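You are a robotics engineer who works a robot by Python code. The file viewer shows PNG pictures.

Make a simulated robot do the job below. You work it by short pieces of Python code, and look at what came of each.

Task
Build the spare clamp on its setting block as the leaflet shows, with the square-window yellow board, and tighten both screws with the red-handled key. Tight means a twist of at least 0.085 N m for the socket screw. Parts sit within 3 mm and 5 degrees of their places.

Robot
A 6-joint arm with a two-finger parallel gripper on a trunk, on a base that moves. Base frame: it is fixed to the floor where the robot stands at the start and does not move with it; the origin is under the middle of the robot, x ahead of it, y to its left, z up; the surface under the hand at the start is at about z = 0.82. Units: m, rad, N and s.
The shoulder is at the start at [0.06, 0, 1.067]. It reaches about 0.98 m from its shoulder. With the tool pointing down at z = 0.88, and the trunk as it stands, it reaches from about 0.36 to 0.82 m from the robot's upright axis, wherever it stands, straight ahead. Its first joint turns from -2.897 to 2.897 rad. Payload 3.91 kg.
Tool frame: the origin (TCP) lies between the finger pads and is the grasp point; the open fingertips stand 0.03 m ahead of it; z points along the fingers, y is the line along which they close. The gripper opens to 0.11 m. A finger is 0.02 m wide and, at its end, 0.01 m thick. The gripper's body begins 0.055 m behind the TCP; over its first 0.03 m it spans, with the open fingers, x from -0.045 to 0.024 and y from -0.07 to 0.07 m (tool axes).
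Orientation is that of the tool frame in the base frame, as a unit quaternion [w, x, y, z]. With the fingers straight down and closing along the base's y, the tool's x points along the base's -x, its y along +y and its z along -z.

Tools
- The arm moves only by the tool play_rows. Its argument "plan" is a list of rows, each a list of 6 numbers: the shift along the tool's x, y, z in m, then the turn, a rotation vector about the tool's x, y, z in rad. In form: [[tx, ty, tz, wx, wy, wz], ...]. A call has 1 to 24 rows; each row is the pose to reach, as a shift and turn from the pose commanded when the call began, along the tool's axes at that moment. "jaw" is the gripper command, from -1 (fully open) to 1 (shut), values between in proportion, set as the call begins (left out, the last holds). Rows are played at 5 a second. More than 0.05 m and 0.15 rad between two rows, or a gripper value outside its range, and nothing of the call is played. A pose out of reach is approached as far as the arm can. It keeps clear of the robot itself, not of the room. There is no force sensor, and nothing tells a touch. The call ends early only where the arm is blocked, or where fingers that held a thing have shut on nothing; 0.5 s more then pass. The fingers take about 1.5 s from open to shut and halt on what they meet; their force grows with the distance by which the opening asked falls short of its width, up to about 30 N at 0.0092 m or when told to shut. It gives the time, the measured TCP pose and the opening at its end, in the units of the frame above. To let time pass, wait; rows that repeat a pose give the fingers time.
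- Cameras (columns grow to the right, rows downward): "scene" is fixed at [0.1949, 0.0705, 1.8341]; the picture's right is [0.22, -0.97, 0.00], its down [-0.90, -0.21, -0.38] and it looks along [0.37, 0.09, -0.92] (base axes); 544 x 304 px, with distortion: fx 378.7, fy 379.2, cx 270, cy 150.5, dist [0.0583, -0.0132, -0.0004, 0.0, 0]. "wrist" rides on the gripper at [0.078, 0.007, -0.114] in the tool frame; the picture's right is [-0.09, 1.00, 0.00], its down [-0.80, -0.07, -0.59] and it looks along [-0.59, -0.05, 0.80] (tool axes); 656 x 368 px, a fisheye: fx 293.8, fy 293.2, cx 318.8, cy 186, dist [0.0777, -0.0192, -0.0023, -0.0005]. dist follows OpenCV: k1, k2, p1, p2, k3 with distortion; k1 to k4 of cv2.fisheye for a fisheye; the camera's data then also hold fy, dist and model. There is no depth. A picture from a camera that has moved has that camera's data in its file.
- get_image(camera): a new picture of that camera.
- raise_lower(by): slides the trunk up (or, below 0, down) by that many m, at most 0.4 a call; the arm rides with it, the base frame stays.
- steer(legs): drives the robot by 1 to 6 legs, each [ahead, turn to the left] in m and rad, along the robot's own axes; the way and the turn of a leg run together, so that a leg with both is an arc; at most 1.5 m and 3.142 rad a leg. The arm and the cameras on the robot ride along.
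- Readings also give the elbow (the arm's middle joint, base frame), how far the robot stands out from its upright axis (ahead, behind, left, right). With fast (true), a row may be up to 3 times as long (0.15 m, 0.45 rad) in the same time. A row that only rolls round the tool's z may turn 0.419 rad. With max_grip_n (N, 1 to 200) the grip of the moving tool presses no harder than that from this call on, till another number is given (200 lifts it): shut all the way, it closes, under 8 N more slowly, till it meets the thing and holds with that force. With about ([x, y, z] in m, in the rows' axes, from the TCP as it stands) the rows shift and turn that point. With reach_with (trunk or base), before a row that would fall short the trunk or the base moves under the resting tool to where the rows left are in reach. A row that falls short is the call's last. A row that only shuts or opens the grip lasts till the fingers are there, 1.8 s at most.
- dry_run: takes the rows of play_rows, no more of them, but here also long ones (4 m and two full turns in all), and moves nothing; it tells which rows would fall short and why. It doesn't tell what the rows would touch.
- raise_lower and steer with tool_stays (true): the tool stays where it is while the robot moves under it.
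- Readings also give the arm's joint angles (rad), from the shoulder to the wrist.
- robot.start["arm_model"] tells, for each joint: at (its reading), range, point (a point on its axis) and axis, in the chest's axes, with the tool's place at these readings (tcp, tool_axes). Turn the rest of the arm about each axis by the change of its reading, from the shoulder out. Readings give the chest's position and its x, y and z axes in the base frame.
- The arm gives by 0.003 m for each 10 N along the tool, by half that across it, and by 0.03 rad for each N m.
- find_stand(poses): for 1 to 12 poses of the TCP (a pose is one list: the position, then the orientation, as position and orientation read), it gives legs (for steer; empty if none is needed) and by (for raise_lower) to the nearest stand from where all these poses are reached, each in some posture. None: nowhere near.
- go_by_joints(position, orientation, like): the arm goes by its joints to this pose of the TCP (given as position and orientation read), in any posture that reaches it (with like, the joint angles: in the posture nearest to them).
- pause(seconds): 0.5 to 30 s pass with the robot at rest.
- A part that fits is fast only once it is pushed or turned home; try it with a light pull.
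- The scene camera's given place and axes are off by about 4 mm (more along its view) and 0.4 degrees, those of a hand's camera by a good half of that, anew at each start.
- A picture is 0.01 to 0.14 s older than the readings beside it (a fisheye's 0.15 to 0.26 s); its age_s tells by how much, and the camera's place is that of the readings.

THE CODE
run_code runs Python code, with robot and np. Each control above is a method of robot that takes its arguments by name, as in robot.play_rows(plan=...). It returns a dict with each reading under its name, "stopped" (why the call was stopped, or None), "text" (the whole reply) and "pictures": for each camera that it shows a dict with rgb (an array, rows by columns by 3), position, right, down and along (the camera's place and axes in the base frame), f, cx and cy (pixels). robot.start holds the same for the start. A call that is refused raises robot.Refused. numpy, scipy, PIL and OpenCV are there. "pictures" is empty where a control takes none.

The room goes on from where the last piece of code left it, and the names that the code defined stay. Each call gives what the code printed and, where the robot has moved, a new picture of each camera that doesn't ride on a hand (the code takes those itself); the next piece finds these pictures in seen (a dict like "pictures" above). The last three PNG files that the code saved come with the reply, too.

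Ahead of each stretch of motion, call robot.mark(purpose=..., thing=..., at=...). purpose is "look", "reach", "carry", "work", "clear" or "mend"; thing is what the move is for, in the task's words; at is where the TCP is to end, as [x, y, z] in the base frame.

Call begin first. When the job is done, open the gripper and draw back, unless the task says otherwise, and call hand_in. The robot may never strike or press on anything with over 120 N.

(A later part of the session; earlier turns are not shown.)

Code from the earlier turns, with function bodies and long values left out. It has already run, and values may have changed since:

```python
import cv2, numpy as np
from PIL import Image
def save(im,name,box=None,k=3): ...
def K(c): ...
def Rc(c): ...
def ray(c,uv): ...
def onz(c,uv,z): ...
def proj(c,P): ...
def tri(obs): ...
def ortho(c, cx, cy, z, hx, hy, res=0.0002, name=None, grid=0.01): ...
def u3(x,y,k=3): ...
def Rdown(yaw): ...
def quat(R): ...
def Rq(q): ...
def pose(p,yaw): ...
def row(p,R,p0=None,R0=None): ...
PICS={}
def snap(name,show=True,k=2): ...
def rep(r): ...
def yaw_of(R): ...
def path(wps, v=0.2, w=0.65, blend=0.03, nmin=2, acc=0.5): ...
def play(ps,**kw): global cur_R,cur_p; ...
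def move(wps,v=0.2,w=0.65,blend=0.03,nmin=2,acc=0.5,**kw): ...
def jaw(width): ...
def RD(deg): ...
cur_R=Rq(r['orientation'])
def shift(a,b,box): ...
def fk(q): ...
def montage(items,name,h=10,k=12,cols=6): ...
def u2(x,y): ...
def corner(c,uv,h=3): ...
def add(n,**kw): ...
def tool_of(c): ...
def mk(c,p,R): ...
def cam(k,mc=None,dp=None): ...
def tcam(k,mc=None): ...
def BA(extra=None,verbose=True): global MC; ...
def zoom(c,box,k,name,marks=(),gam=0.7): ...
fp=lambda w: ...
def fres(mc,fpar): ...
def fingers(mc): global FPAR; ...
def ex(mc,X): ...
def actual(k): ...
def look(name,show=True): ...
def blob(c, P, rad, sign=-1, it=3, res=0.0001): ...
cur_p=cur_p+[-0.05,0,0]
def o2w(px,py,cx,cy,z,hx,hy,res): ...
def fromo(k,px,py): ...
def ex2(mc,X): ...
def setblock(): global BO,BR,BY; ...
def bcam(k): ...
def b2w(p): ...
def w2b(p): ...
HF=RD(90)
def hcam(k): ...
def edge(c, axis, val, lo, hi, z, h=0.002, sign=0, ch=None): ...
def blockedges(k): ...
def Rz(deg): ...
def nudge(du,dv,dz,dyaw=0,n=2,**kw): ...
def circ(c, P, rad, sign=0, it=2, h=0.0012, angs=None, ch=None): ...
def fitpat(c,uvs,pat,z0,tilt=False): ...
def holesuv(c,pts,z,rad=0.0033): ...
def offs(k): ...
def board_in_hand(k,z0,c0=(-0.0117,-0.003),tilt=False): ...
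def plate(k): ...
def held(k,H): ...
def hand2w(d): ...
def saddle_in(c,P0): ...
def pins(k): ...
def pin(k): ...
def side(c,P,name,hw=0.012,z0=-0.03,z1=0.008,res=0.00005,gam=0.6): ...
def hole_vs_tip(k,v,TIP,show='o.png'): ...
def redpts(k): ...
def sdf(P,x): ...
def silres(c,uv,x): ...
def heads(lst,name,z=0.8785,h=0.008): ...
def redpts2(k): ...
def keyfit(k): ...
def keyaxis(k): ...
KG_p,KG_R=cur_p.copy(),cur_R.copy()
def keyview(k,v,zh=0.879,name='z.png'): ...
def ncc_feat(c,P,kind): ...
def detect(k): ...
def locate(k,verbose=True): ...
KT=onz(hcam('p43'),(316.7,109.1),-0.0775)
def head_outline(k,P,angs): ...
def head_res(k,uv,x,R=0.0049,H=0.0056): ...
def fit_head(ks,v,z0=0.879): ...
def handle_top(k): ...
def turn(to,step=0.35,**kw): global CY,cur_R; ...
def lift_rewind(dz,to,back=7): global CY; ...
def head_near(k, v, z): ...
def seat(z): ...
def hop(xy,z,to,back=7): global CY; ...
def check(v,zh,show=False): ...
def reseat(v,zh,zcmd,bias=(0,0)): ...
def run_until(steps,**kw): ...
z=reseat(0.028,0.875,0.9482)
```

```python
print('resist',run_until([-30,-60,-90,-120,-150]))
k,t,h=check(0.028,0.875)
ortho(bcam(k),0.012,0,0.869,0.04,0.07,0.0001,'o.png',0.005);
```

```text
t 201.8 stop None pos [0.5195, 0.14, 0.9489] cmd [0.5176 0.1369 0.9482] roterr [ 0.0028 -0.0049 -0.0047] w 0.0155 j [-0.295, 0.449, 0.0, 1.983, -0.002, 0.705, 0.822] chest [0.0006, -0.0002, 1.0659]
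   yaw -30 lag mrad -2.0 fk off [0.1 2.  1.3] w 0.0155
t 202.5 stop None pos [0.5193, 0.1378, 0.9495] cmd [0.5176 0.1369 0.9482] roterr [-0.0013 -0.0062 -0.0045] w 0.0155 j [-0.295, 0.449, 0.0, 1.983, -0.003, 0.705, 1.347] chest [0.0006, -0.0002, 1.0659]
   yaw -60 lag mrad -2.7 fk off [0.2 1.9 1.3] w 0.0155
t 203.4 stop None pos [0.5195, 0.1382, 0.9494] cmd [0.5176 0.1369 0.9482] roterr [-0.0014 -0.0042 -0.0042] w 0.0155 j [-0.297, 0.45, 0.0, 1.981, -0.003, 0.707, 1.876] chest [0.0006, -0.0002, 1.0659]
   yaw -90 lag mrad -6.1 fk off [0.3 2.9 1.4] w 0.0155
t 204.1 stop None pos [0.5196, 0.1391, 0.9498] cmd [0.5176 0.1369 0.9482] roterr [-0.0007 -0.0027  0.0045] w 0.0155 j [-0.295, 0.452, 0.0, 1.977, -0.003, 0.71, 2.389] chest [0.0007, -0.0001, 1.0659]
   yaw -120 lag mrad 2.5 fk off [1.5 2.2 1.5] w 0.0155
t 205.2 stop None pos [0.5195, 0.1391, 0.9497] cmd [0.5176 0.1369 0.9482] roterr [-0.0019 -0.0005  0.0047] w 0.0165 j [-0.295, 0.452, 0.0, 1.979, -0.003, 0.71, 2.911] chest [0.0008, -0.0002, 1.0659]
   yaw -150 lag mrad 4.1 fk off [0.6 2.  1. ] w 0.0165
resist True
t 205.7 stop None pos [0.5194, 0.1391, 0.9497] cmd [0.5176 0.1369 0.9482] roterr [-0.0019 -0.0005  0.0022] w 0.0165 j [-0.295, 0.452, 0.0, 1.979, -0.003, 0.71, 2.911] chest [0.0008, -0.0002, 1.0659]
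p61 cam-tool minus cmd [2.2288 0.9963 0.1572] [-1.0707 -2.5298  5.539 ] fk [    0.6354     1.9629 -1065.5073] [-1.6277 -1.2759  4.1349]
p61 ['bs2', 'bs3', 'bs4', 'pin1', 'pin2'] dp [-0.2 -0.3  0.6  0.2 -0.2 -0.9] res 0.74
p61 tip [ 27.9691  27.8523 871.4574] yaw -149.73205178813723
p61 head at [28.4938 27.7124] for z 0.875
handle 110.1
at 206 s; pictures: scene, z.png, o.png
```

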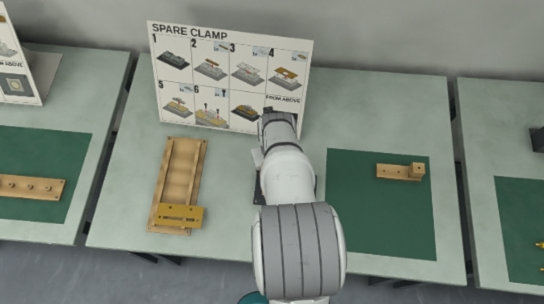

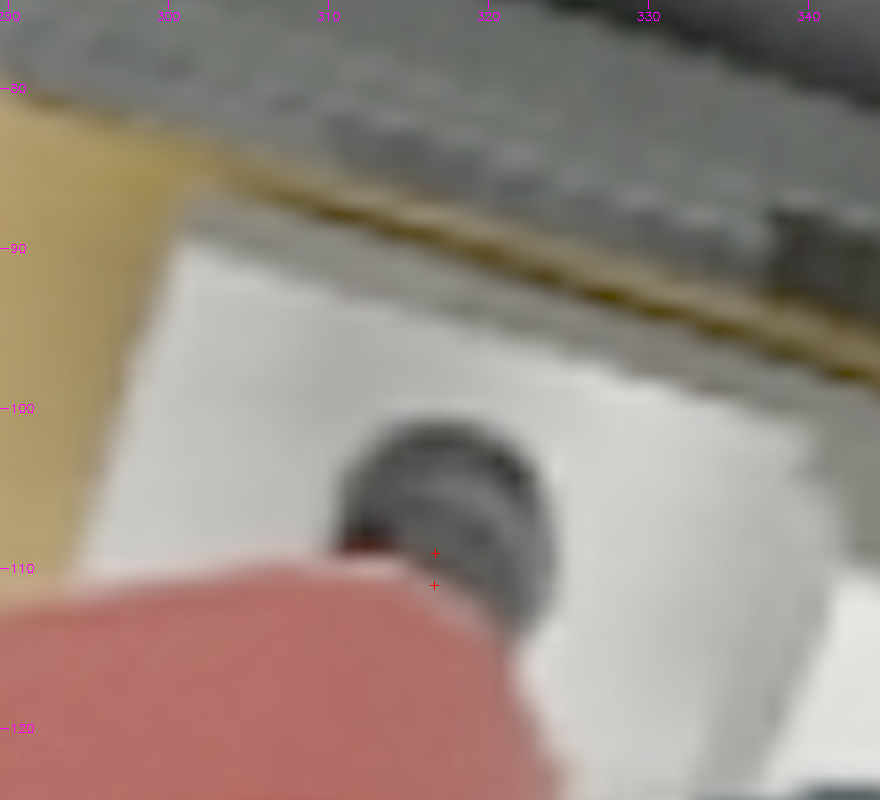

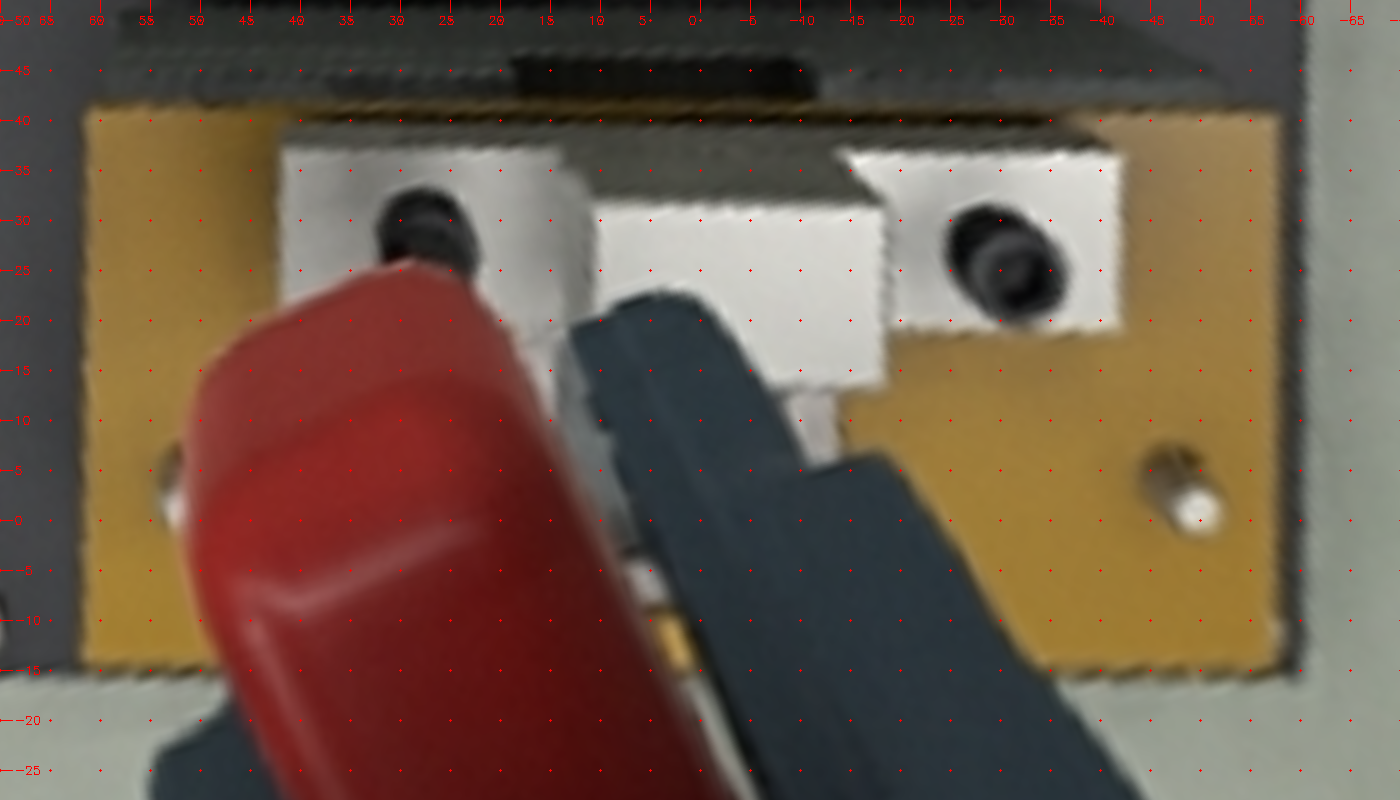

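```python
print(fit_head(['p59','p60','p61'],-0.028,0.877))
FAR_XY=cur_p[:2].copy()
robot.mark(purpose='work',thing='near socket screw, with the red-handled key',at=[float(v) for v in b2w((0.028,-0.028,0.949))])
hop(FAR_XY+(BR@[0.0003,-0.0564,0])[:2],0.958,161,back=10)
z=reseat(-0.028,0.8768,0.9495)
print(z)
if z<0.9528: print('resist',run_until([-150]))
check(-0.028,0.876);
```

```text
head ['p59', 'p60', 'p61'] [ 27.83 -28.05 877.11   4.83] 0.13
[ 0.0278 -0.028   0.8771  0.0048]
t 209.7 stop None pos [0.5264, 0.0829, 0.9574] cmd [0.5251 0.081  0.958 ] roterr [-0.0046 -0.0033 -0.0059] w 0.0155 j [-0.176, 0.426, 0.0, 1.995, -0.007, 0.717, -2.623] chest [0.0007, -0.0001, 1.0658]
t 210.2 stop None pos [0.5265, 0.0828, 0.9574] cmd [0.5251 0.081  0.958 ] roterr [-0.0023 -0.0016 -0.0079] w 0.0155 j [-0.176, 0.426, 0.0, 1.995, -0.007, 0.719, -2.621] chest [0.0008, -0.0002, 1.0658]
p62 cam-tool minus cmd [ 0.696  -0.0432 -0.4091] [-4.365  -2.3972 -6.8352] fk [    0.236      0.8224 -1067.2827] [-4.18   -2.5532 -7.8487]
p62 ['bs1', 'bs3', 'bs4', 'pin1', 'pin2'] dp [ 1.1  0.5 -0.4 -0.1 -0.3  0.5] res 0.19
p62 tip [ 28.1913 -29.1094 879.6979] yaw 160.63493943107173
p62 head at [ 27.4065 -27.8744] for z 0.8768
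handle 109.4
err [-0.7848  1.235 ]
t 211.1 stop None pos [0.5255, 0.0831, 0.9538] cmd [0.5245 0.0818 0.9495] roterr [-0.001  -0.0059 -0.0079] w 0.0155 j [-0.178, 0.431, 0.0, 2.0, -0.003, 0.707, -2.621] chest [-0.0003, 0.0002, 1.0674]
0.9538
t 211.6 stop None pos [0.5264, 0.0816, 0.9512] cmd [0.5245 0.0818 0.9495] roterr [-0.001  -0.0059 -0.0099] w 0.0156 j [-0.178, 0.435, 0.0, 2.002, -0.005, 0.702, -2.621] chest [0.0005, 0.0009, 1.0672]
p63 cam-tool minus cmd [1.0211 1.2381 1.0992] [-2.5395 -4.5069 -7.6917] fk [   -0.0613     1.1121 -1064.9237] [-2.6386 -3.2888 -7.3009]
p63 ['bs1', 'bs3', 'bs4', 'pin1', 'pin2'] dp [ 0.2 -0.7  2.6 -0.2 -0.1  0.1] res 0.27
p63 tip [ 27.2068 -27.9977 875.7239] yaw 160.56509722106227
p63 head at [ 27.1122 -27.7303] for z 0.876
handle 109.25
at 212 s; pictures: scene, z.png
```

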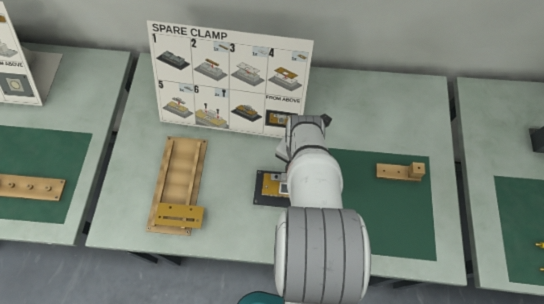

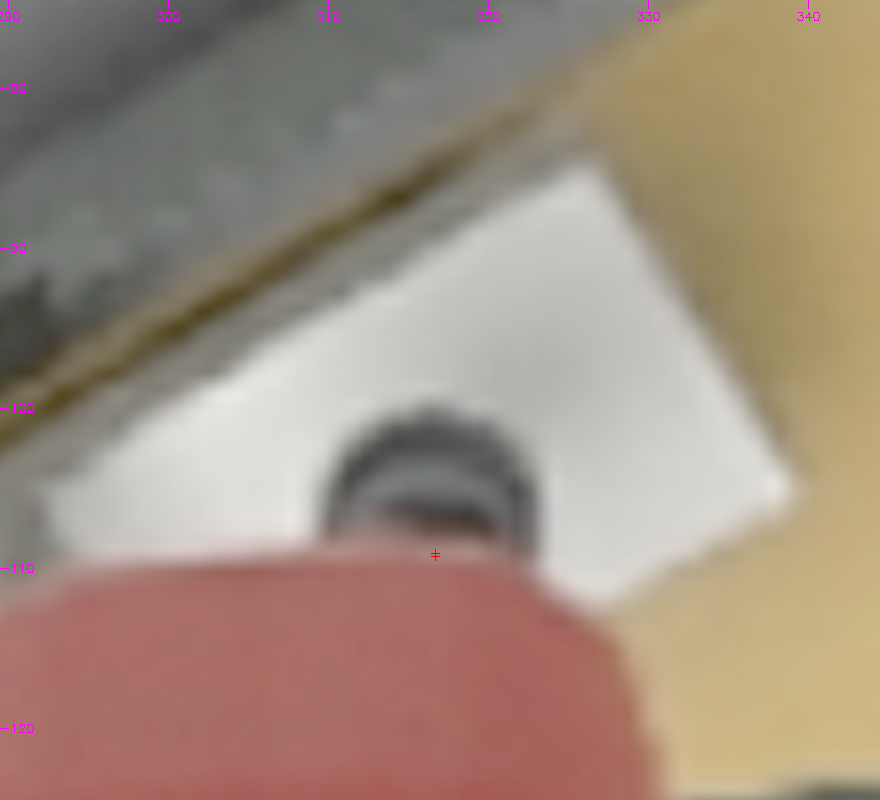

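```python
k,t,h=check(-0.028,0.8768)
ims=[]
for kk in ('p59','p62','p64'):
    zoom(PICS[kk],(298,90,334,120),14,'t.png',gam=0.5); ims.append(np.array(Image.open('t.png')))
Image.fromarray(np.hstack(ims)).save('t.png')
ims=[]
for kk in ('p59','p62','p64'):
    zoom(PICS[kk],(270,100,350,235),6,'t2.png',gam=0.5); ims.append(np.array(Image.open('t2.png')))
Image.fromarray(np.hstack(ims)).save('t2.png')
```

```text
t 212.1 stop None pos [0.5263, 0.0816, 0.9512] cmd [0.5245 0.0818 0.9495] roterr [-0.001  -0.0059 -0.0099] w 0.0155 j [-0.178, 0.435, 0.0, 2.002, -0.005, 0.7, -2.621] chest [0.0003, 0.0009, 1.0673]
p64 cam-tool minus cmd [0.9191 1.1543 1.1431] [-2.3883 -5.3679 -7.6847] fk [    0.3419     1.1862 -1064.9222] [-2.2702 -5.2546 -7.2977]
p64 ['bs1', 'bs3', 'bs4', 'pin1', 'pin2'] dp [ 0.4 -0.7  0.4 -0.3 -0.1  0.5] res 0.29
p64 tip [ 27.4371 -28.0685 873.5413] yaw 160.5879334605656
p64 head at [ 27.2097 -27.756 ] for z 0.8768
handle 109.4
at 212 s; pictures: scene, z.png, t.png, t2.png
```

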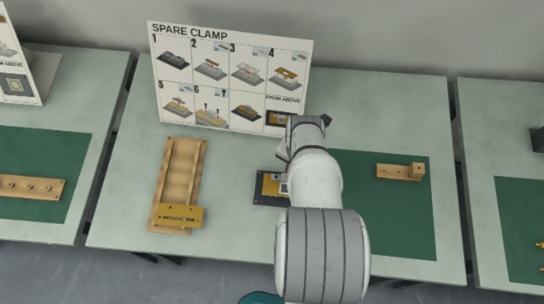

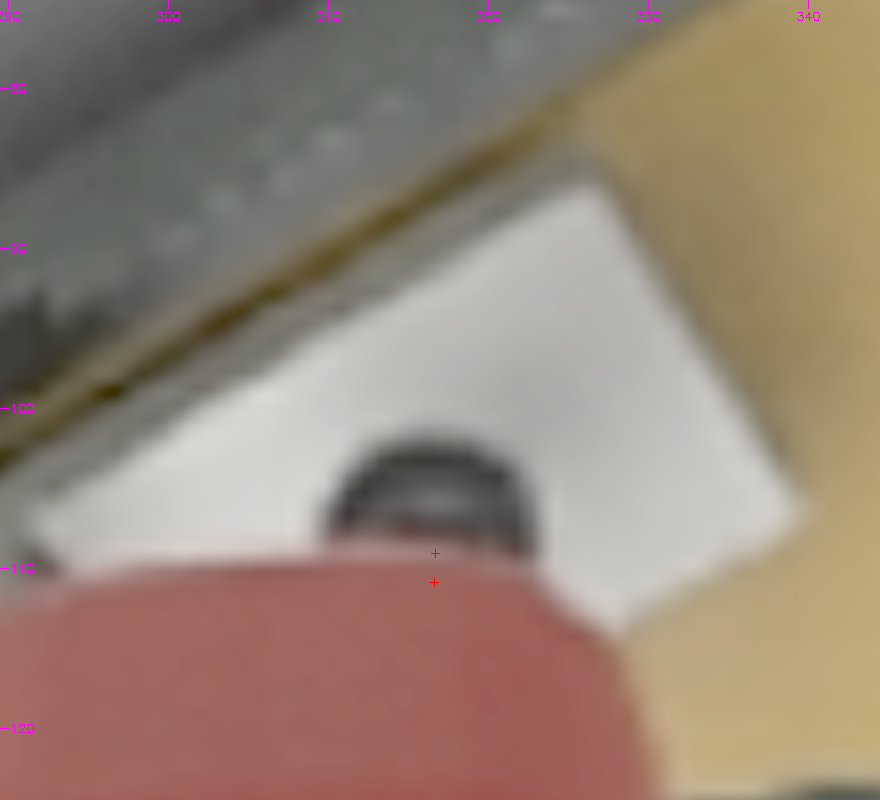

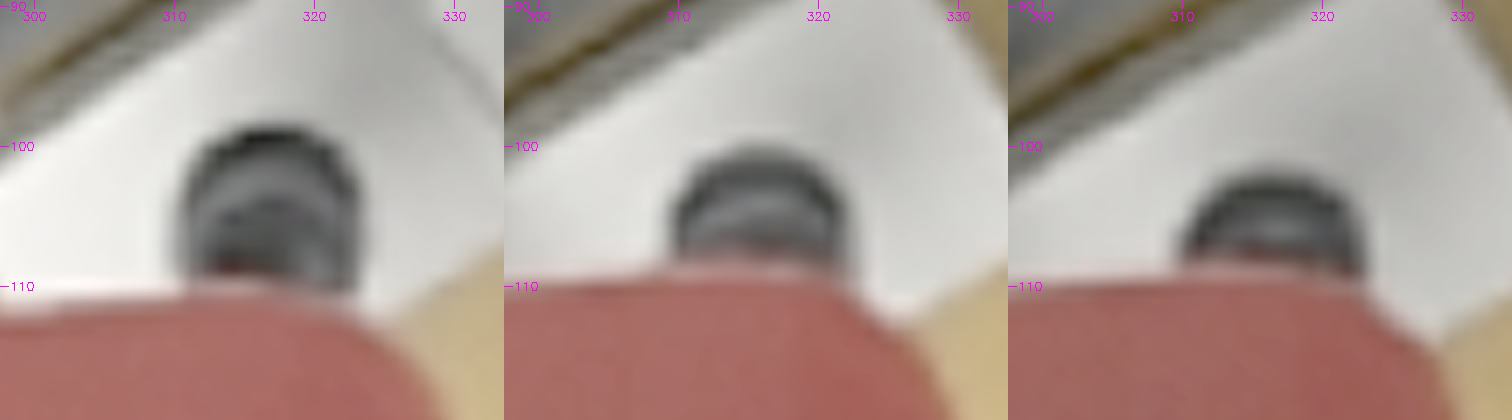

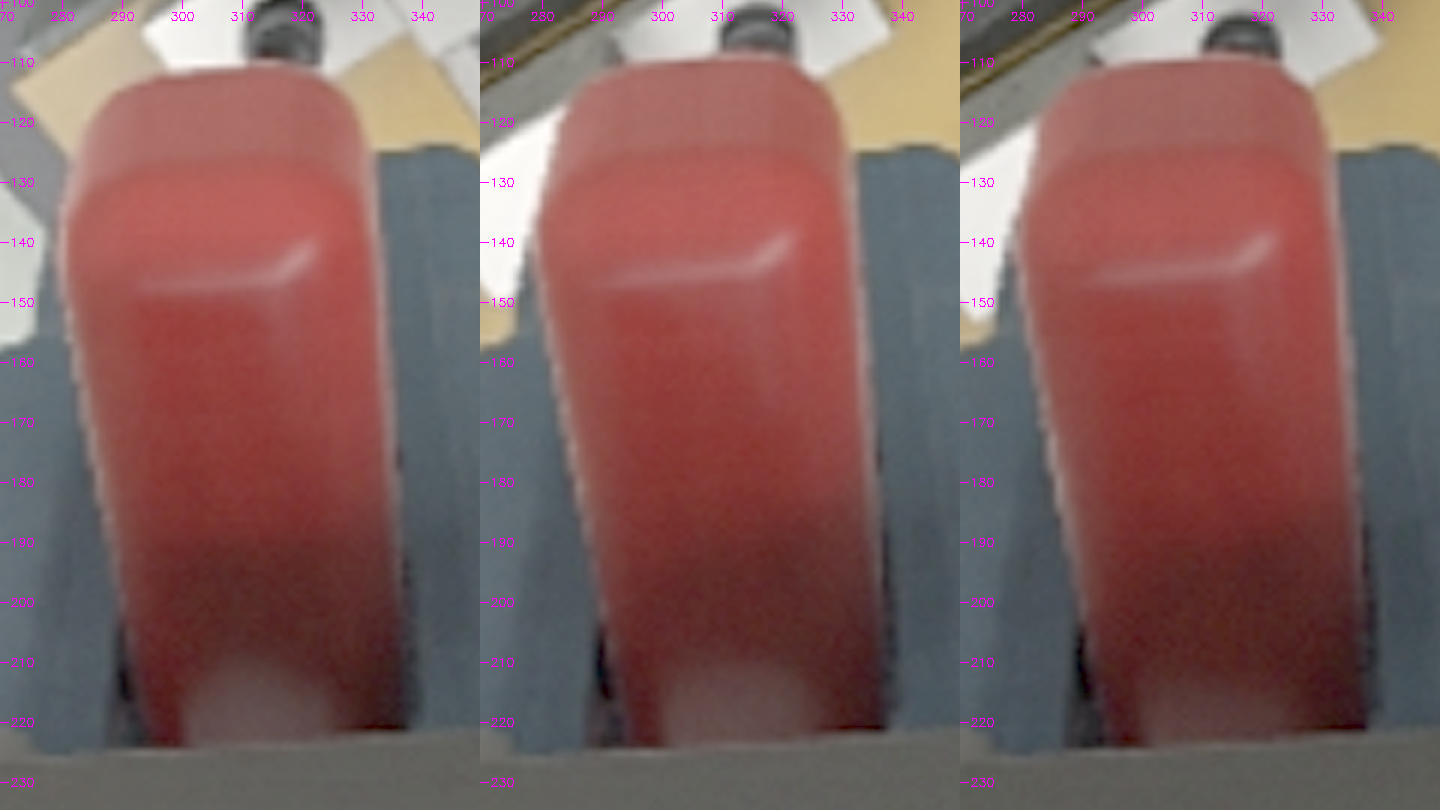

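```python
KT[1]=0.0003
res=run_until([-150]); print('resist',res)
check(-0.028,0.876)
if not res:
    lift_rewind(7,158)
    z=reseat(-0.028,0.876,0.9488); print(z)
    if z<0.9521: print('resist',run_until([0,-150]))
    check(-0.028,0.8753)
```

```text
t 216.5 stop None pos [0.5248, 0.0841, 0.9508] cmd [0.5245 0.0818 0.9495] roterr [-0.0014 -0.0024 -0.006 ] w 0.0155 j [-0.178, 0.438, 0.0, 1.998, -0.002, 0.705, 2.803] chest [0.0003, 0.0008, 1.0674]
   yaw -150 lag mrad -5.6 fk off [0.8 1.7 1.2] w 0.0155
resist False
t 217.0 stop None pos [0.5248, 0.0841, 0.9508] cmd [0.5245 0.0818 0.9495] roterr [-0.0014 -0.0024 -0.0079] w 0.0155 j [-0.178, 0.438, 0.0, 1.998, -0.002, 0.705, 2.805] chest [0.0003, 0.0008, 1.0674]
p65 cam-tool minus cmd [1.9782 2.009  0.8872] [ 1.2381  0.3901 -6.4392] fk [    0.7504     1.671  -1065.2665] [-1.0995 -0.9678 -7.6175]
p65 ['bs2', 'bs3', 'bs4', 'pin2'] dp [-0.  -1.5 -0.2 -0.7 -0.2 -0.4] res 0.43
p65 tip [ 27.0408 -27.8139 872.736 ] yaw -150.39232268594677
p65 head at [ 27.4593 -28.1271] for z 0.876
handle 109.4
t 217.8 stop None pos [0.5264, 0.0836, 0.9567] cmd [0.5245 0.0818 0.9565] roterr [-0.0032 -0.0032 -0.0067] w 0.0155 j [-0.178, 0.428, 0.0, 1.995, -0.002, 0.719, 2.683] chest [0.0006, 0.0008, 1.0673]
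t 221.1 stop None pos [0.526, 0.0838, 0.9545] cmd [0.5245 0.0818 0.9565] roterr [-0.0043 -0.0012 -0.0002] w 0.0155 j [-0.18, 0.428, 0.0, 1.998, -0.005, 0.714, -2.571] chest [0.0007, 0.0009, 1.0673]
   yaw 158 lag mrad -3.0 fk off [-0.1  2.1 -1. ] w 0.0155
t 221.6 stop None pos [0.5259, 0.0837, 0.9546] cmd [0.5245 0.0818 0.9565] roterr [-0.0047 -0.0032 -0.0045] w 0.0155 j [-0.18, 0.428, 0.0, 1.998, -0.005, 0.714, -2.569] chest [0.0006, 0.0008, 1.0673]
p66 cam-tool minus cmd [ 1.8022  2.3696 -1.4619] [-1.7517 -2.8793 -4.2831] fk [   -0.0525     2.0637 -1067.5438] [-2.8614 -2.3158 -4.977 ]
p66 ['bs1', 'bs3', 'bs4', 'pin1', 'pin2'] dp [-0.6 -1.4 -0.1 -0.2 -0.1  0.8] res 0.84
p66 tip [ 26.7554 -27.2129 877.4409] yaw 157.80231624812993
p66 head at [ 27.2463 -27.9312] for z 0.876
handle 109.5
err [ 0.4909 -0.7183]
t 222.5 stop None pos [0.5258, 0.0833, 0.9504] cmd [0.5249 0.0813 0.9488] roterr [-0.0047 -0.0032 -0.0045] w 0.0155 j [-0.178, 0.438, 0.0, 2.0, -0.005, 0.702, -2.571] chest [0.0002, 0.0008, 1.0675]
0.9504
t 225.2 stop None pos [0.5258, 0.0828, 0.9499] cmd [0.5249 0.0813 0.9488] roterr [-0.002  0.    -0.004] w 0.0155 j [-0.176, 0.44, 0.0, 1.997, -0.002, 0.707, 0.182] chest [0.0003, 0.0008, 1.0674]
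   yaw 0 lag mrad -4.6 fk off [0.3 1.2 1.3] w 0.0155
t 227.5 stop None pos [0.5259, 0.0833, 0.9494] cmd [0.5249 0.0813 0.9488] roterr [ 0.0014  0.0024 -0.0016] w 0.0155 j [-0.176, 0.44, 0.0, 1.997, 0.0, 0.705, 2.794] chest [0.0005, 0.0009, 1.0673]
   yaw -150 lag mrad -0.1 fk off [0.7 1.5 1.3] w 0.0155
resist False
t 228.0 stop None pos [0.526, 0.0834, 0.9494] cmd [0.5249 0.0813 0.9488] roterr [-0.001   0.0039 -0.0016] w 0.0155 j [-0.176, 0.442, 0.0, 1.997, 0.0, 0.707, 2.796] chest [0.0005, 0.0008, 1.0673]
p67 cam-tool minus cmd [0.3398 1.3658 1.476 ] [-0.0842  3.8472 -1.5412] fk [    0.0559     1.3834 -1066.1881] [-0.7084  4.1885 -2.1405]
p67 ['bs2', 'bs3', 'bs4', 'pin2'] dp [ 1.5 -0.6 -1.  -0.3 -0.4  0.4] res 0.26
p67 tip [ 27.0231 -28.1492 871.8177] yaw -150.0651337976223
p67 head at [ 27.4988 -28.0961] for z 0.8753
handle 109.5
at 228 s; pictures: scene, z.png
```

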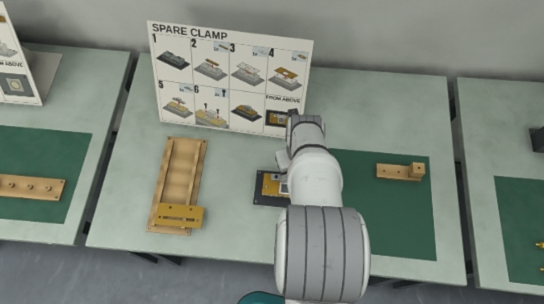

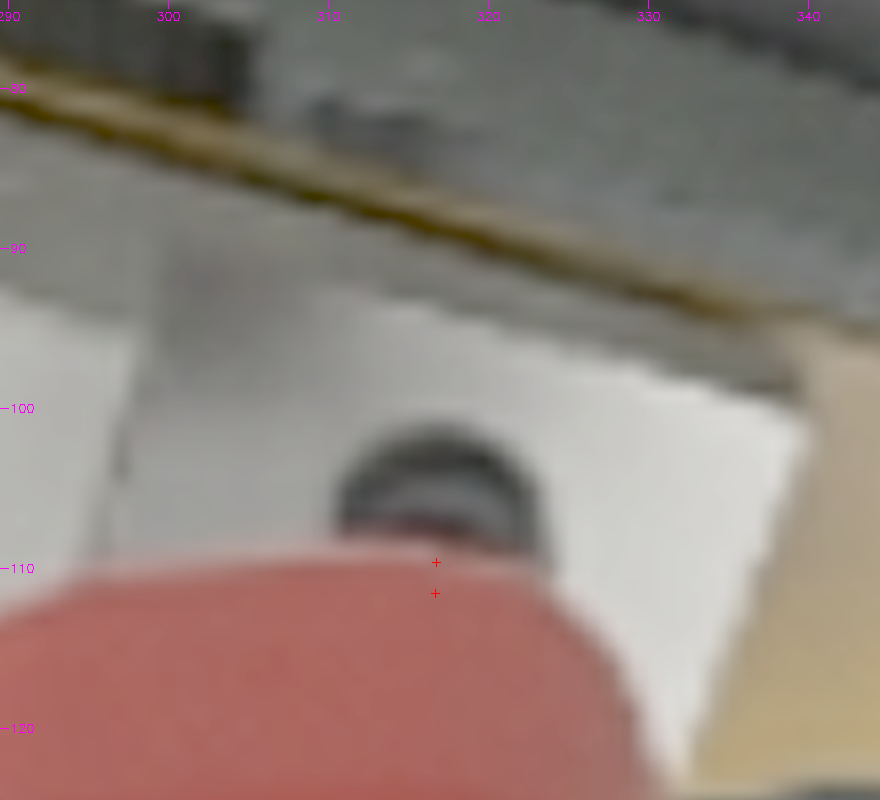

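```python
KT[1]=0.0; KT[2]=-0.077
lift_rewind(7.3,158)
z=reseat(-0.028,0.8752,0.9477); print(z)
if z<0.951: print('resist',run_until([115,75,40,5,-25,-55,-80,-105,-128,-150]))
check(-0.028,0.875);
```

```text
t 228.6 stop None pos [0.5259, 0.0832, 0.9557] cmd [0.5249 0.0813 0.9561] roterr [ 0.      0.     -0.0029] w 0.0155 j [-0.176, 0.431, 0.0, 1.991, 0.0, 0.721, 2.677] chest [0.0005, 0.0008, 1.0673]
t 232.0 stop None pos [0.5255, 0.0832, 0.9561] cmd [0.5249 0.0813 0.9561] roterr [-0.0035  0.0027 -0.0065] w 0.0155 j [-0.178, 0.429, 0.0, 1.993, -0.005, 0.723, -2.569] chest [0.0006, 0.0008, 1.0673]
   yaw 158 lag mrad -7.0 fk off [0.  1.6 0.2] w 0.0155
t 232.5 stop None pos [0.5255, 0.0832, 0.9561] cmd [0.5249 0.0813 0.9561] roterr [-0.0035  0.0027 -0.0065] w 0.0155 j [-0.178, 0.429, 0.0, 1.993, -0.005, 0.723, -2.567] chest [0.0006, 0.0009, 1.0673]
p68 cam-tool minus cmd [0.7927 1.4138 0.0347] [-1.6357  2.7691 -5.3633] fk [    0.0431     1.6419 -1066.256 ] [-3.8008  2.5952 -8.9976]
p68 ['bs1', 'bs3', 'bs4', 'pin1', 'pin2'] dp [ 0.6 -0.5 -0.3 -0.3 -0.3  0.4] res 0.82
p68 tip [ 27.1891 -27.8909 878.7864] yaw 157.7163567910475
p68 head at [ 27.2442 -27.8876] for z 0.8752
handle 109.55
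err [0.0551 0.0033]
t 233.4 stop None pos [0.5263, 0.0832, 0.9492] cmd [0.5249 0.0813 0.9477] roterr [-0.0016  0.0023 -0.0065] w 0.0155 j [-0.176, 0.44, 0.0, 1.998, -0.003, 0.705, -2.571] chest [0.0005, 0.0009, 1.0674]
0.9492
t 234.6 stop None pos [0.5261, 0.0833, 0.9491] cmd [0.5249 0.0813 0.9477] roterr [-0.0006  0.0028 -0.0044] w 0.0155 j [-0.176, 0.44, 0.0, 1.998, 0.0, 0.703, -1.827] chest [0.0003, 0.0008, 1.0674]
   yaw 115 lag mrad -4.3 fk off [0.6 1.5 2.1] w 0.0155
t 235.8 stop None pos [0.5266, 0.0834, 0.9489] cmd [0.5249 0.0813 0.9477] roterr [0.0016 0.0012 0.0008] w 0.0155 j [-0.176, 0.442, 0.0, 1.997, 0.002, 0.705, -1.136] chest [0.0003, 0.0008, 1.0674]
   yaw 75 lag mrad 1.3 fk off [0.4 1.7 1.4] w 0.0155
t 237.0 stop None pos [0.5258, 0.0833, 0.9488] cmd [0.5249 0.0813 0.9477] roterr [ 0.0021 -0.0056 -0.0021] w 0.0155 j [-0.176, 0.436, 0.0, 2.005, 0.002, 0.693, -0.52] chest [0.0004, 0.0008, 1.0674]
   yaw 40 lag mrad -3.8 fk off [-0.2  1.6  2.1] w 0.0155
t 238.1 stop None pos [0.526, 0.0834, 0.9487] cmd [0.5249 0.0813 0.9477] roterr [ 0.0001 -0.002  -0.0012] w 0.0155 j [-0.176, 0.44, 0.0, 2.002, 0.0, 0.7, 0.091] chest [0.0003, 0.0008, 1.0674]
   yaw 5 lag mrad -2.4 fk off [-0.6  1.3  1. ] w 0.0155
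t 238.8 stop None pos [0.526, 0.0837, 0.9486] cmd [0.5249 0.0813 0.9477] roterr [-0.0024 -0.0015 -0.0012] w 0.0155 j [-0.176, 0.44, 0.0, 2.0, 0.0, 0.7, 0.616] chest [0.0004, 0.0008, 1.0674]
   yaw -25 lag mrad -3.8 fk off [0.3 1.5 1.6] w 0.0155
t 239.6 stop None pos [0.5261, 0.0838, 0.9486] cmd [0.5249 0.0813 0.9477] roterr [-0.0027 -0.0009 -0.0049] w 0.0155 j [-0.178, 0.44, 0.0, 2.0, -0.002, 0.7, 1.141] chest [0.0004, 0.0008, 1.0674]
   yaw -55 lag mrad -1.7 fk off [0.2 2.1 1.6] w 0.0155
t 240.4 stop None pos [0.5261, 0.0838, 0.9485] cmd [0.5249 0.0813 0.9477] roterr [ 0.      0.     -0.0032] w 0.0155 j [-0.178, 0.442, 0.0, 2.0, -0.002, 0.7, 1.578] chest [0.0004, 0.0008, 1.0674]
   yaw -80 lag mrad -2.3 fk off [-0.   2.1  0.6] w 0.0155
t 241.2 stop None pos [0.5261, 0.0833, 0.9484] cmd [0.5249 0.0813 0.9477] roterr [ 0.0012 -0.0016  0.0036] w 0.0155 j [-0.175, 0.44, 0.0, 2.002, 0.002, 0.696, 2.002] chest [0.0004, 0.0009, 1.0674]
   yaw -105 lag mrad 3.9 fk off [0.3 1.2 1. ] w 0.0155
resist True
t 241.7 stop None pos [0.5261, 0.0833, 0.9484] cmd [0.5249 0.0813 0.9477] roterr [ 0.0012 -0.0016  0.0036] w 0.0155 j [-0.175, 0.44, 0.0, 2.002, 0.002, 0.696, 2.004] chest [0.0004, 0.0009, 1.0674]
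p69 cam-tool minus cmd [1.6747 2.0634 0.564 ] [ 1.5814 -0.7562  3.9371] fk [    0.2621     1.2219 -1065.4815] [ 1.9511 -3.4679  1.9281]
p69 ['bs2', 'bs3', 'pin2'] dp [ 0.2 -1.6  0.4 -0.3 -0.5 -0.1] res 0.42
p69 tip [ 27.5954 -28.3335 871.6465] yaw -104.7785621966496
p69 head at [ 27.8175 -28.1227] for z 0.875
handle 109.7
at 242 s; pictures: scene, z.png
```

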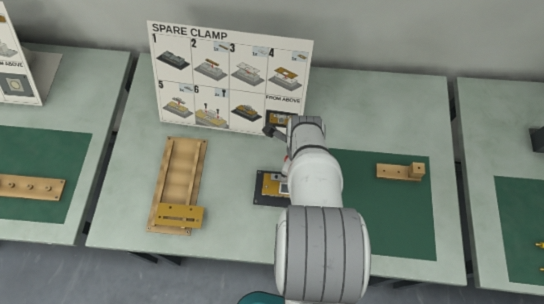

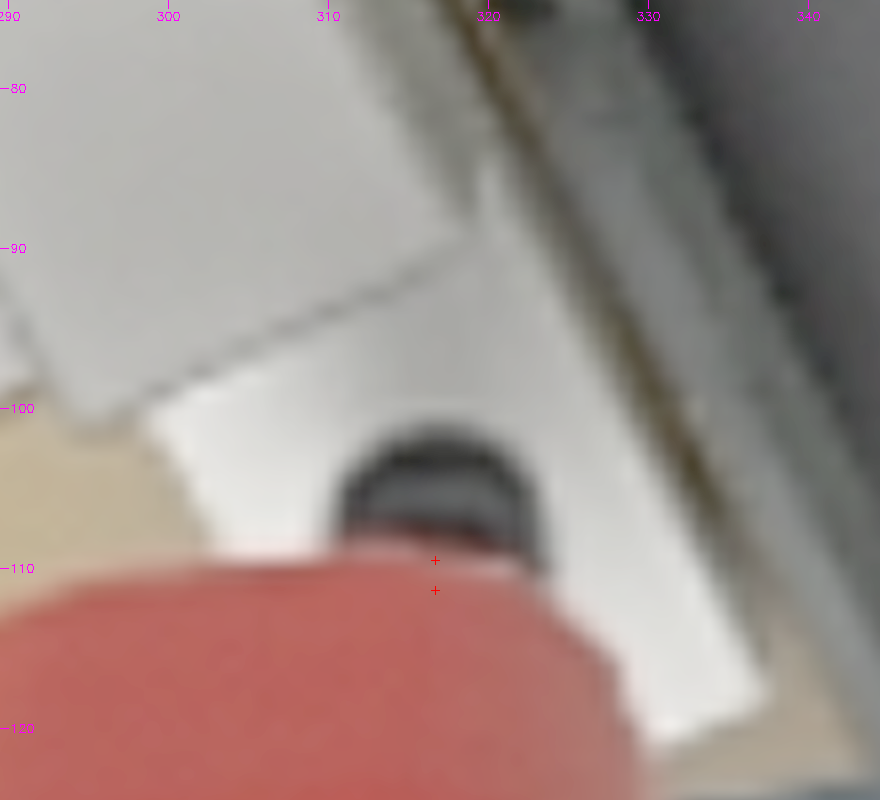

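```python
def tighten(steps):
    for to in steps:
        lag,r=turn(to,0.15)
        if r['stopped'] or lag>10 or r['gripper_width']>=0.0159: return True
    return False
print('tight',tighten([-118,-128,-138,-148]))
check(-0.028,0.875);
```

```text
t 242.5 stop None pos [0.5262, 0.0834, 0.9484] cmd [0.5249 0.0813 0.9477] roterr [0.     0.     0.0001] w 0.0155 j [-0.176, 0.44, 0.0, 2.0, 0.0, 0.7, 2.236] chest [0.0006, 0.0009, 1.0673]
   yaw -118 lag mrad -0.6 fk off [0.3 1.4 1.6] w 0.0155
t 243.2 stop None pos [0.5258, 0.0835, 0.9484] cmd [0.5249 0.0813 0.9477] roterr [0.     0.     0.0018] w 0.0155 j [-0.176, 0.44, 0.0, 2.002, -0.002, 0.7, 2.409] chest [0.0007, 0.0009, 1.0674]
   yaw -128 lag mrad 2.4 fk off [-0.5  1.   1. ] w 0.0155
t 243.9 stop None pos [0.5261, 0.0835, 0.9484] cmd [0.5249 0.0813 0.9477] roterr [-0.0014  0.0037  0.0079] w 0.0159 j [-0.176, 0.442, 0.0, 1.998, -0.002, 0.703, 2.58] chest [0.0006, 0.0008, 1.0673]
   yaw -138 lag mrad 5.9 fk off [0.5 1.2 1.1] w 0.0159
tight True
t 244.4 stop None pos [0.5262, 0.0835, 0.9484] cmd [0.5249 0.0813 0.9477] roterr [-0.0014  0.0037  0.0053] w 0.0159 j [-0.176, 0.442, 0.0, 1.998, -0.002, 0.703, 2.581] chest [0.0006, 0.0008, 1.0673]
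p70 cam-tool minus cmd [0.6179 1.1222 0.3946] [-2.0493  3.1678  5.078 ] fk [    0.4545     1.1889 -1065.3575] [-1.4495  1.0118  4.9464]
p70 ['bs2', 'bs3', 'pin2'] dp [ 1.  -0.5  0.5 -0.1 -0.4  0.6] res 0.38
p70 tip [ 27.0693 -28.265  871.5464] yaw -137.6773053523879
p70 head at [ 27.524  -28.1236] for z 0.875
handle 109.2
at 244 s; pictures: scene, z.png
```

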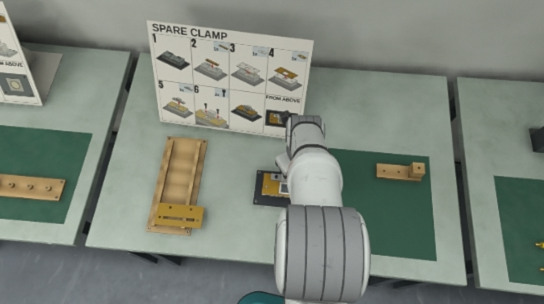

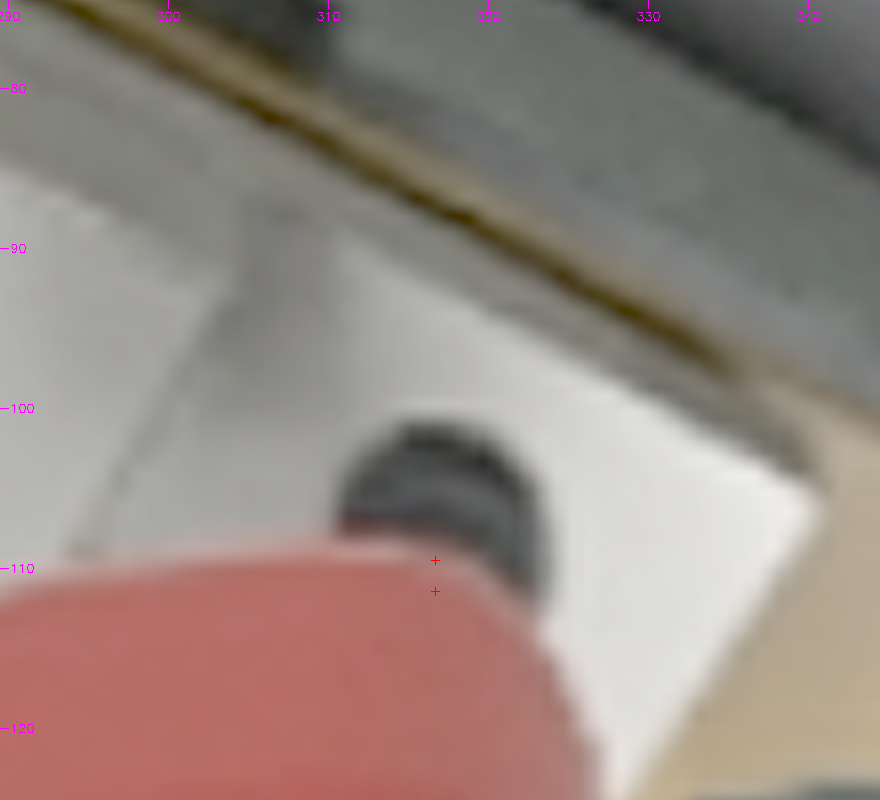

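```python
robot.mark(purpose='work',thing='far socket screw, with the red-handled key',at=[float(v) for v in b2w((0.028,0.028,0.949))])
p0=cur_p.copy(); play([(p0+[0,0,0.001],RD(-131)),(p0+[0,0,0.006],RD(-131))]); CY=-131
fx=FAR_XY+(BR@[0,-0.0002,0])[:2]
move([(np.r_[p0[:2],0.971],RD(-120)),(np.r_[fx,0.971],RD(-88)),(np.r_[fx,0.9562],RD(-79))],v=0.08,w=0.7,blend=0.006); CY=-79
k,t,h=check(0.028,0.875); print((h-t[:2])*1000)
```

```text
t 245.1 stop None pos [0.5255, 0.0831, 0.9527] cmd [0.5249 0.0813 0.9537] roterr [-0.0026  0.001  -0.0013] w 0.0157 j [-0.176, 0.433, 0.0, 1.995, -0.002, 0.716, 2.47] chest [0.0003, 0.0008, 1.0674]
t 247.4 stop None pos [0.5193, 0.1388, 0.9552] cmd [0.5176 0.1367 0.9562] roterr [-0.0015  0.0013 -0.0078] w 0.0157 j [-0.295, 0.442, 0.0, 1.974, -0.002, 0.728, 1.682] chest [0.0006, 0.0008, 1.0674]
t 247.9 stop None pos [0.5193, 0.1387, 0.9553] cmd [0.5176 0.1367 0.9562] roterr [-0.0015  0.0013 -0.0078] w 0.0157 j [-0.295, 0.442, 0.0, 1.974, -0.002, 0.728, 1.684] chest [0.0006, 0.0009, 1.0673]
p71 cam-tool minus cmd [ 2.6028  1.8006 -0.82  ] [-2.5016  1.9088 -8.4508] fk [    0.3232     2.2319 -1067.3581] [-1.9063  1.766  -8.8267]
p71 ['bs2', 'bs4', 'pin2'] dp [ 0.2 -0.7 -0.  -0.2 -0.3 -0.6] res 0.64
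p71 tip [ 28.1573  27.6669 878.352 ] yaw -79.51969419047299
p71 head at [28.6642 27.945 ] for z 0.875
handle 109.1
[0.5069 0.2781]
at 248 s; pictures: scene, z.png
```

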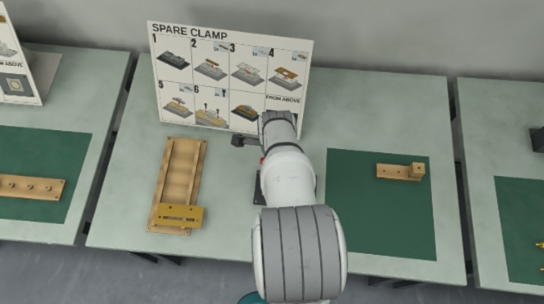

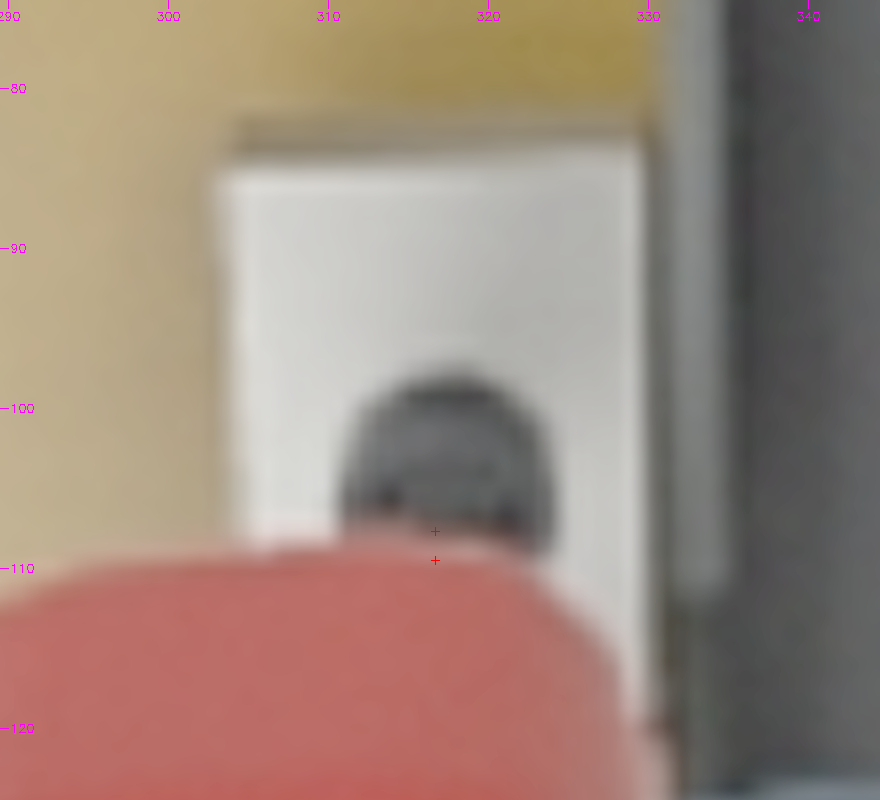

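```python
p0=cur_p+BR@np.array([0.0003,0.0002,0])
r=play([(np.r_[p0[:2],z],cur_R) for z in (0.955,0.9525,0.95,0.9475)])
if r['position'][2]<0.9502:
    for to in (-87,-91,-96,-102,-110):
        lag,r=turn(to,0.15)
        if r['gripper_width']>=0.0161 or lag>9: break
check(0.028,0.875);
```

```text
t 249.0 stop None pos [0.5191, 0.1395, 0.9483] cmd [0.5179 0.1369 0.9475] roterr [-0.0025 -0.0031 -0.0107] w 0.0157 j [-0.295, 0.45, 0.0, 1.983, -0.003, 0.705, 1.684] chest [0.0004, 0.0008, 1.0674]
t 249.6 stop None pos [0.5194, 0.1397, 0.9483] cmd [0.5179 0.1369 0.9475] roterr [-0.0028 -0.0029  0.0042] w 0.0157 j [-0.295, 0.452, 0.0, 1.983, -0.003, 0.705, 1.81] chest [0.0005, 0.0009, 1.0674]
   yaw -87 lag mrad 5.6 fk off [-0.5  1.7  0.6] w 0.0157
t 250.1 stop None pos [0.5191, 0.1398, 0.9482] cmd [0.5179 0.1369 0.9475] roterr [-0.0015 -0.0042  0.0076] w 0.0167 j [-0.295, 0.45, 0.0, 1.984, -0.005, 0.702, 1.88] chest [0.0006, 0.0009, 1.0674]
   yaw -91 lag mrad 6.9 fk off [-0.   1.6  1.3] w 0.0167
t 250.6 stop None pos [0.5191, 0.1398, 0.9482] cmd [0.5179 0.1369 0.9475] roterr [-0.0029 -0.0085  0.009 ] w 0.0167 j [-0.295, 0.45, 0.0, 1.984, -0.007, 0.702, 1.881] chest [0.0006, 0.0009, 1.0674]
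p72 cam-tool minus cmd [1.5193 1.3525 0.5077] [-4.4169 -4.823   7.5995] fk [    0.0758     1.3146 -1065.1949] [-2.6488 -6.8085  7.4477]
p72 ['bs2', 'bs4', 'pin2'] dp [ 0.3 -0.3  0.2 -0.1 -0.4 -0.8] res 0.52
p72 tip [ 27.9782  27.71   871.1598] yaw -90.61131370545598
p72 head at [28.6608 28.2044] for z 0.875
handle 109.75
at 251 s; pictures: scene, z.png
```

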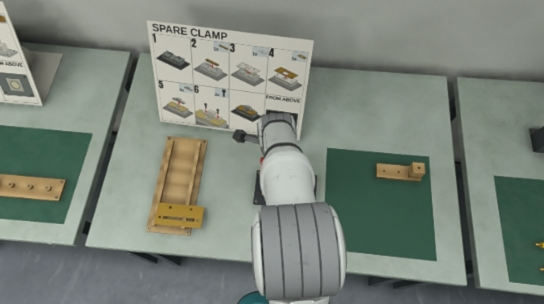

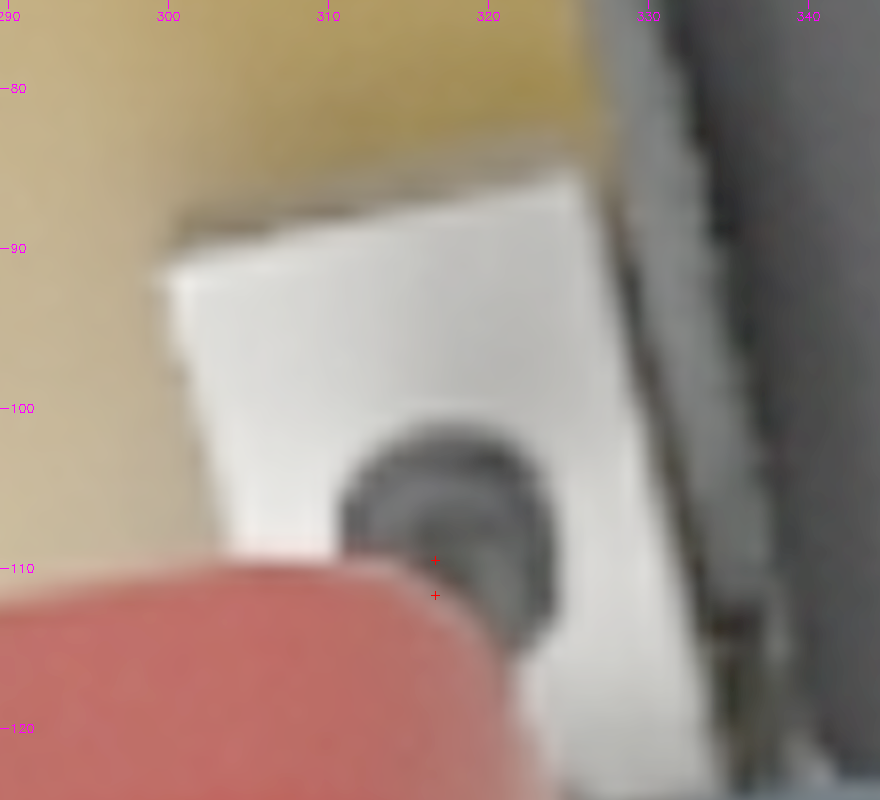

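```python
robot.mark(purpose='carry',thing='red-handled key',at=[float(v) for v in KG_p])
p0=cur_p.copy(); play([(p0+[0,0,0.001],RD(-82)),(p0+[0,0,0.007],RD(-82))]); CY=-82
move([(np.r_[p0[:2],0.985],RD(-78)),((0.555,0.04,0.992),RD(-50))],v=0.15,blend=0.012,max_grip_n=18)
look('p73'); locate('p73')
ortho(bcam('p73'),0.012,0,0.861,0.04,0.07,0.0001,'o.png',0.005);
move([(KG_p+[0,0,0.082],KG_R),(KG_p+[0,0,0.058],KG_R)],v=0.16,blend=0.02)
look('p74',False)
zoom(PICS['p74'],(275,60,345,130),14,'z.png',proj(hcam('p74'),[KT]),gam=0.5)
c=bcam('p74'); H,d=circ(c,blob(c,(0.088,-0.35,0.877),0.0035)[0],0.0035,1); p,R=actual('p74'); t=w2b(p+R@HF.T@KT); print(H*1000,d,t*1000,handle_top('p74'))
```

```text
t 251.3 stop None pos [0.5188, 0.1388, 0.9542] cmd [0.5179 0.1369 0.9545] roterr [-0.0028 -0.0002 -0.0052] w 0.0153 j [-0.295, 0.443, 0.0, 1.977, -0.007, 0.719, 1.737] chest [0.0005, 0.0008, 1.0673]
t 253.2 stop None pos [0.5564, 0.0416, 0.9919] cmd [0.555 0.04  0.992] roterr [ 0.0017  0.0036 -0.0028] w 0.0152 j [-0.084, 0.419, 0.0, 1.887, 0.002, 0.836, 0.958] chest [0.0006, 0.0008, 1.0673]
t 253.7 stop None pos [0.5562, 0.0418, 0.9919] cmd [0.555 0.04  0.992] roterr [ 0.0018 -0.0008 -0.0028] w 0.0152 j [-0.086, 0.419, 0.0, 1.887, 0.002, 0.836, 0.96] chest [0.0006, 0.0008, 1.0673]
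p73 cam-tool minus cmd [ 1.5316  1.3594 -0.5303] [-0.6015 -0.6967 -2.3013] fk [    0.0311     3.0222 -1066.9398] [ 1.5134  0.379  -2.7927]
p73 ['bs1', 'bs3', 'pin1'] dp [ 0.7  0.2  0.4  0.1 -0.3  0.1] res 0.26
t 256.5 stop None pos [0.6249, -0.2285, 0.97] cmd [ 0.6246 -0.2296  0.9683] roterr [-0.0037 -0.0029 -0.007 ] w 0.0152 j [0.389, 0.672, 0.0, 1.513, 0.017, 0.927, -0.525] chest [0.0006, 0.0008, 1.0674]
t 257.0 stop None pos [0.6248, -0.2284, 0.97] cmd [ 0.6246 -0.2296  0.9683] roterr [-0.0018 -0.0008 -0.0069] w 0.0152 j [0.389, 0.672, 0.0, 1.515, 0.017, 0.927, -0.524] chest [0.0007, 0.0008, 1.0673]
p74 cam-tool minus cmd [0.9818 1.431  2.2045] [-2.2018 -1.3532 -7.8258] fk [   -1.0201     1.5456 -1066.4852] [-1.6758  0.2442 -8.1167]
[  87.8386 -349.2518  877.    ] 0.0068039870023003995 [  88.1436 -349.0788  893.5446] 109.7
at 257 s; pictures: scene, p73.png, o.png, z.png
```

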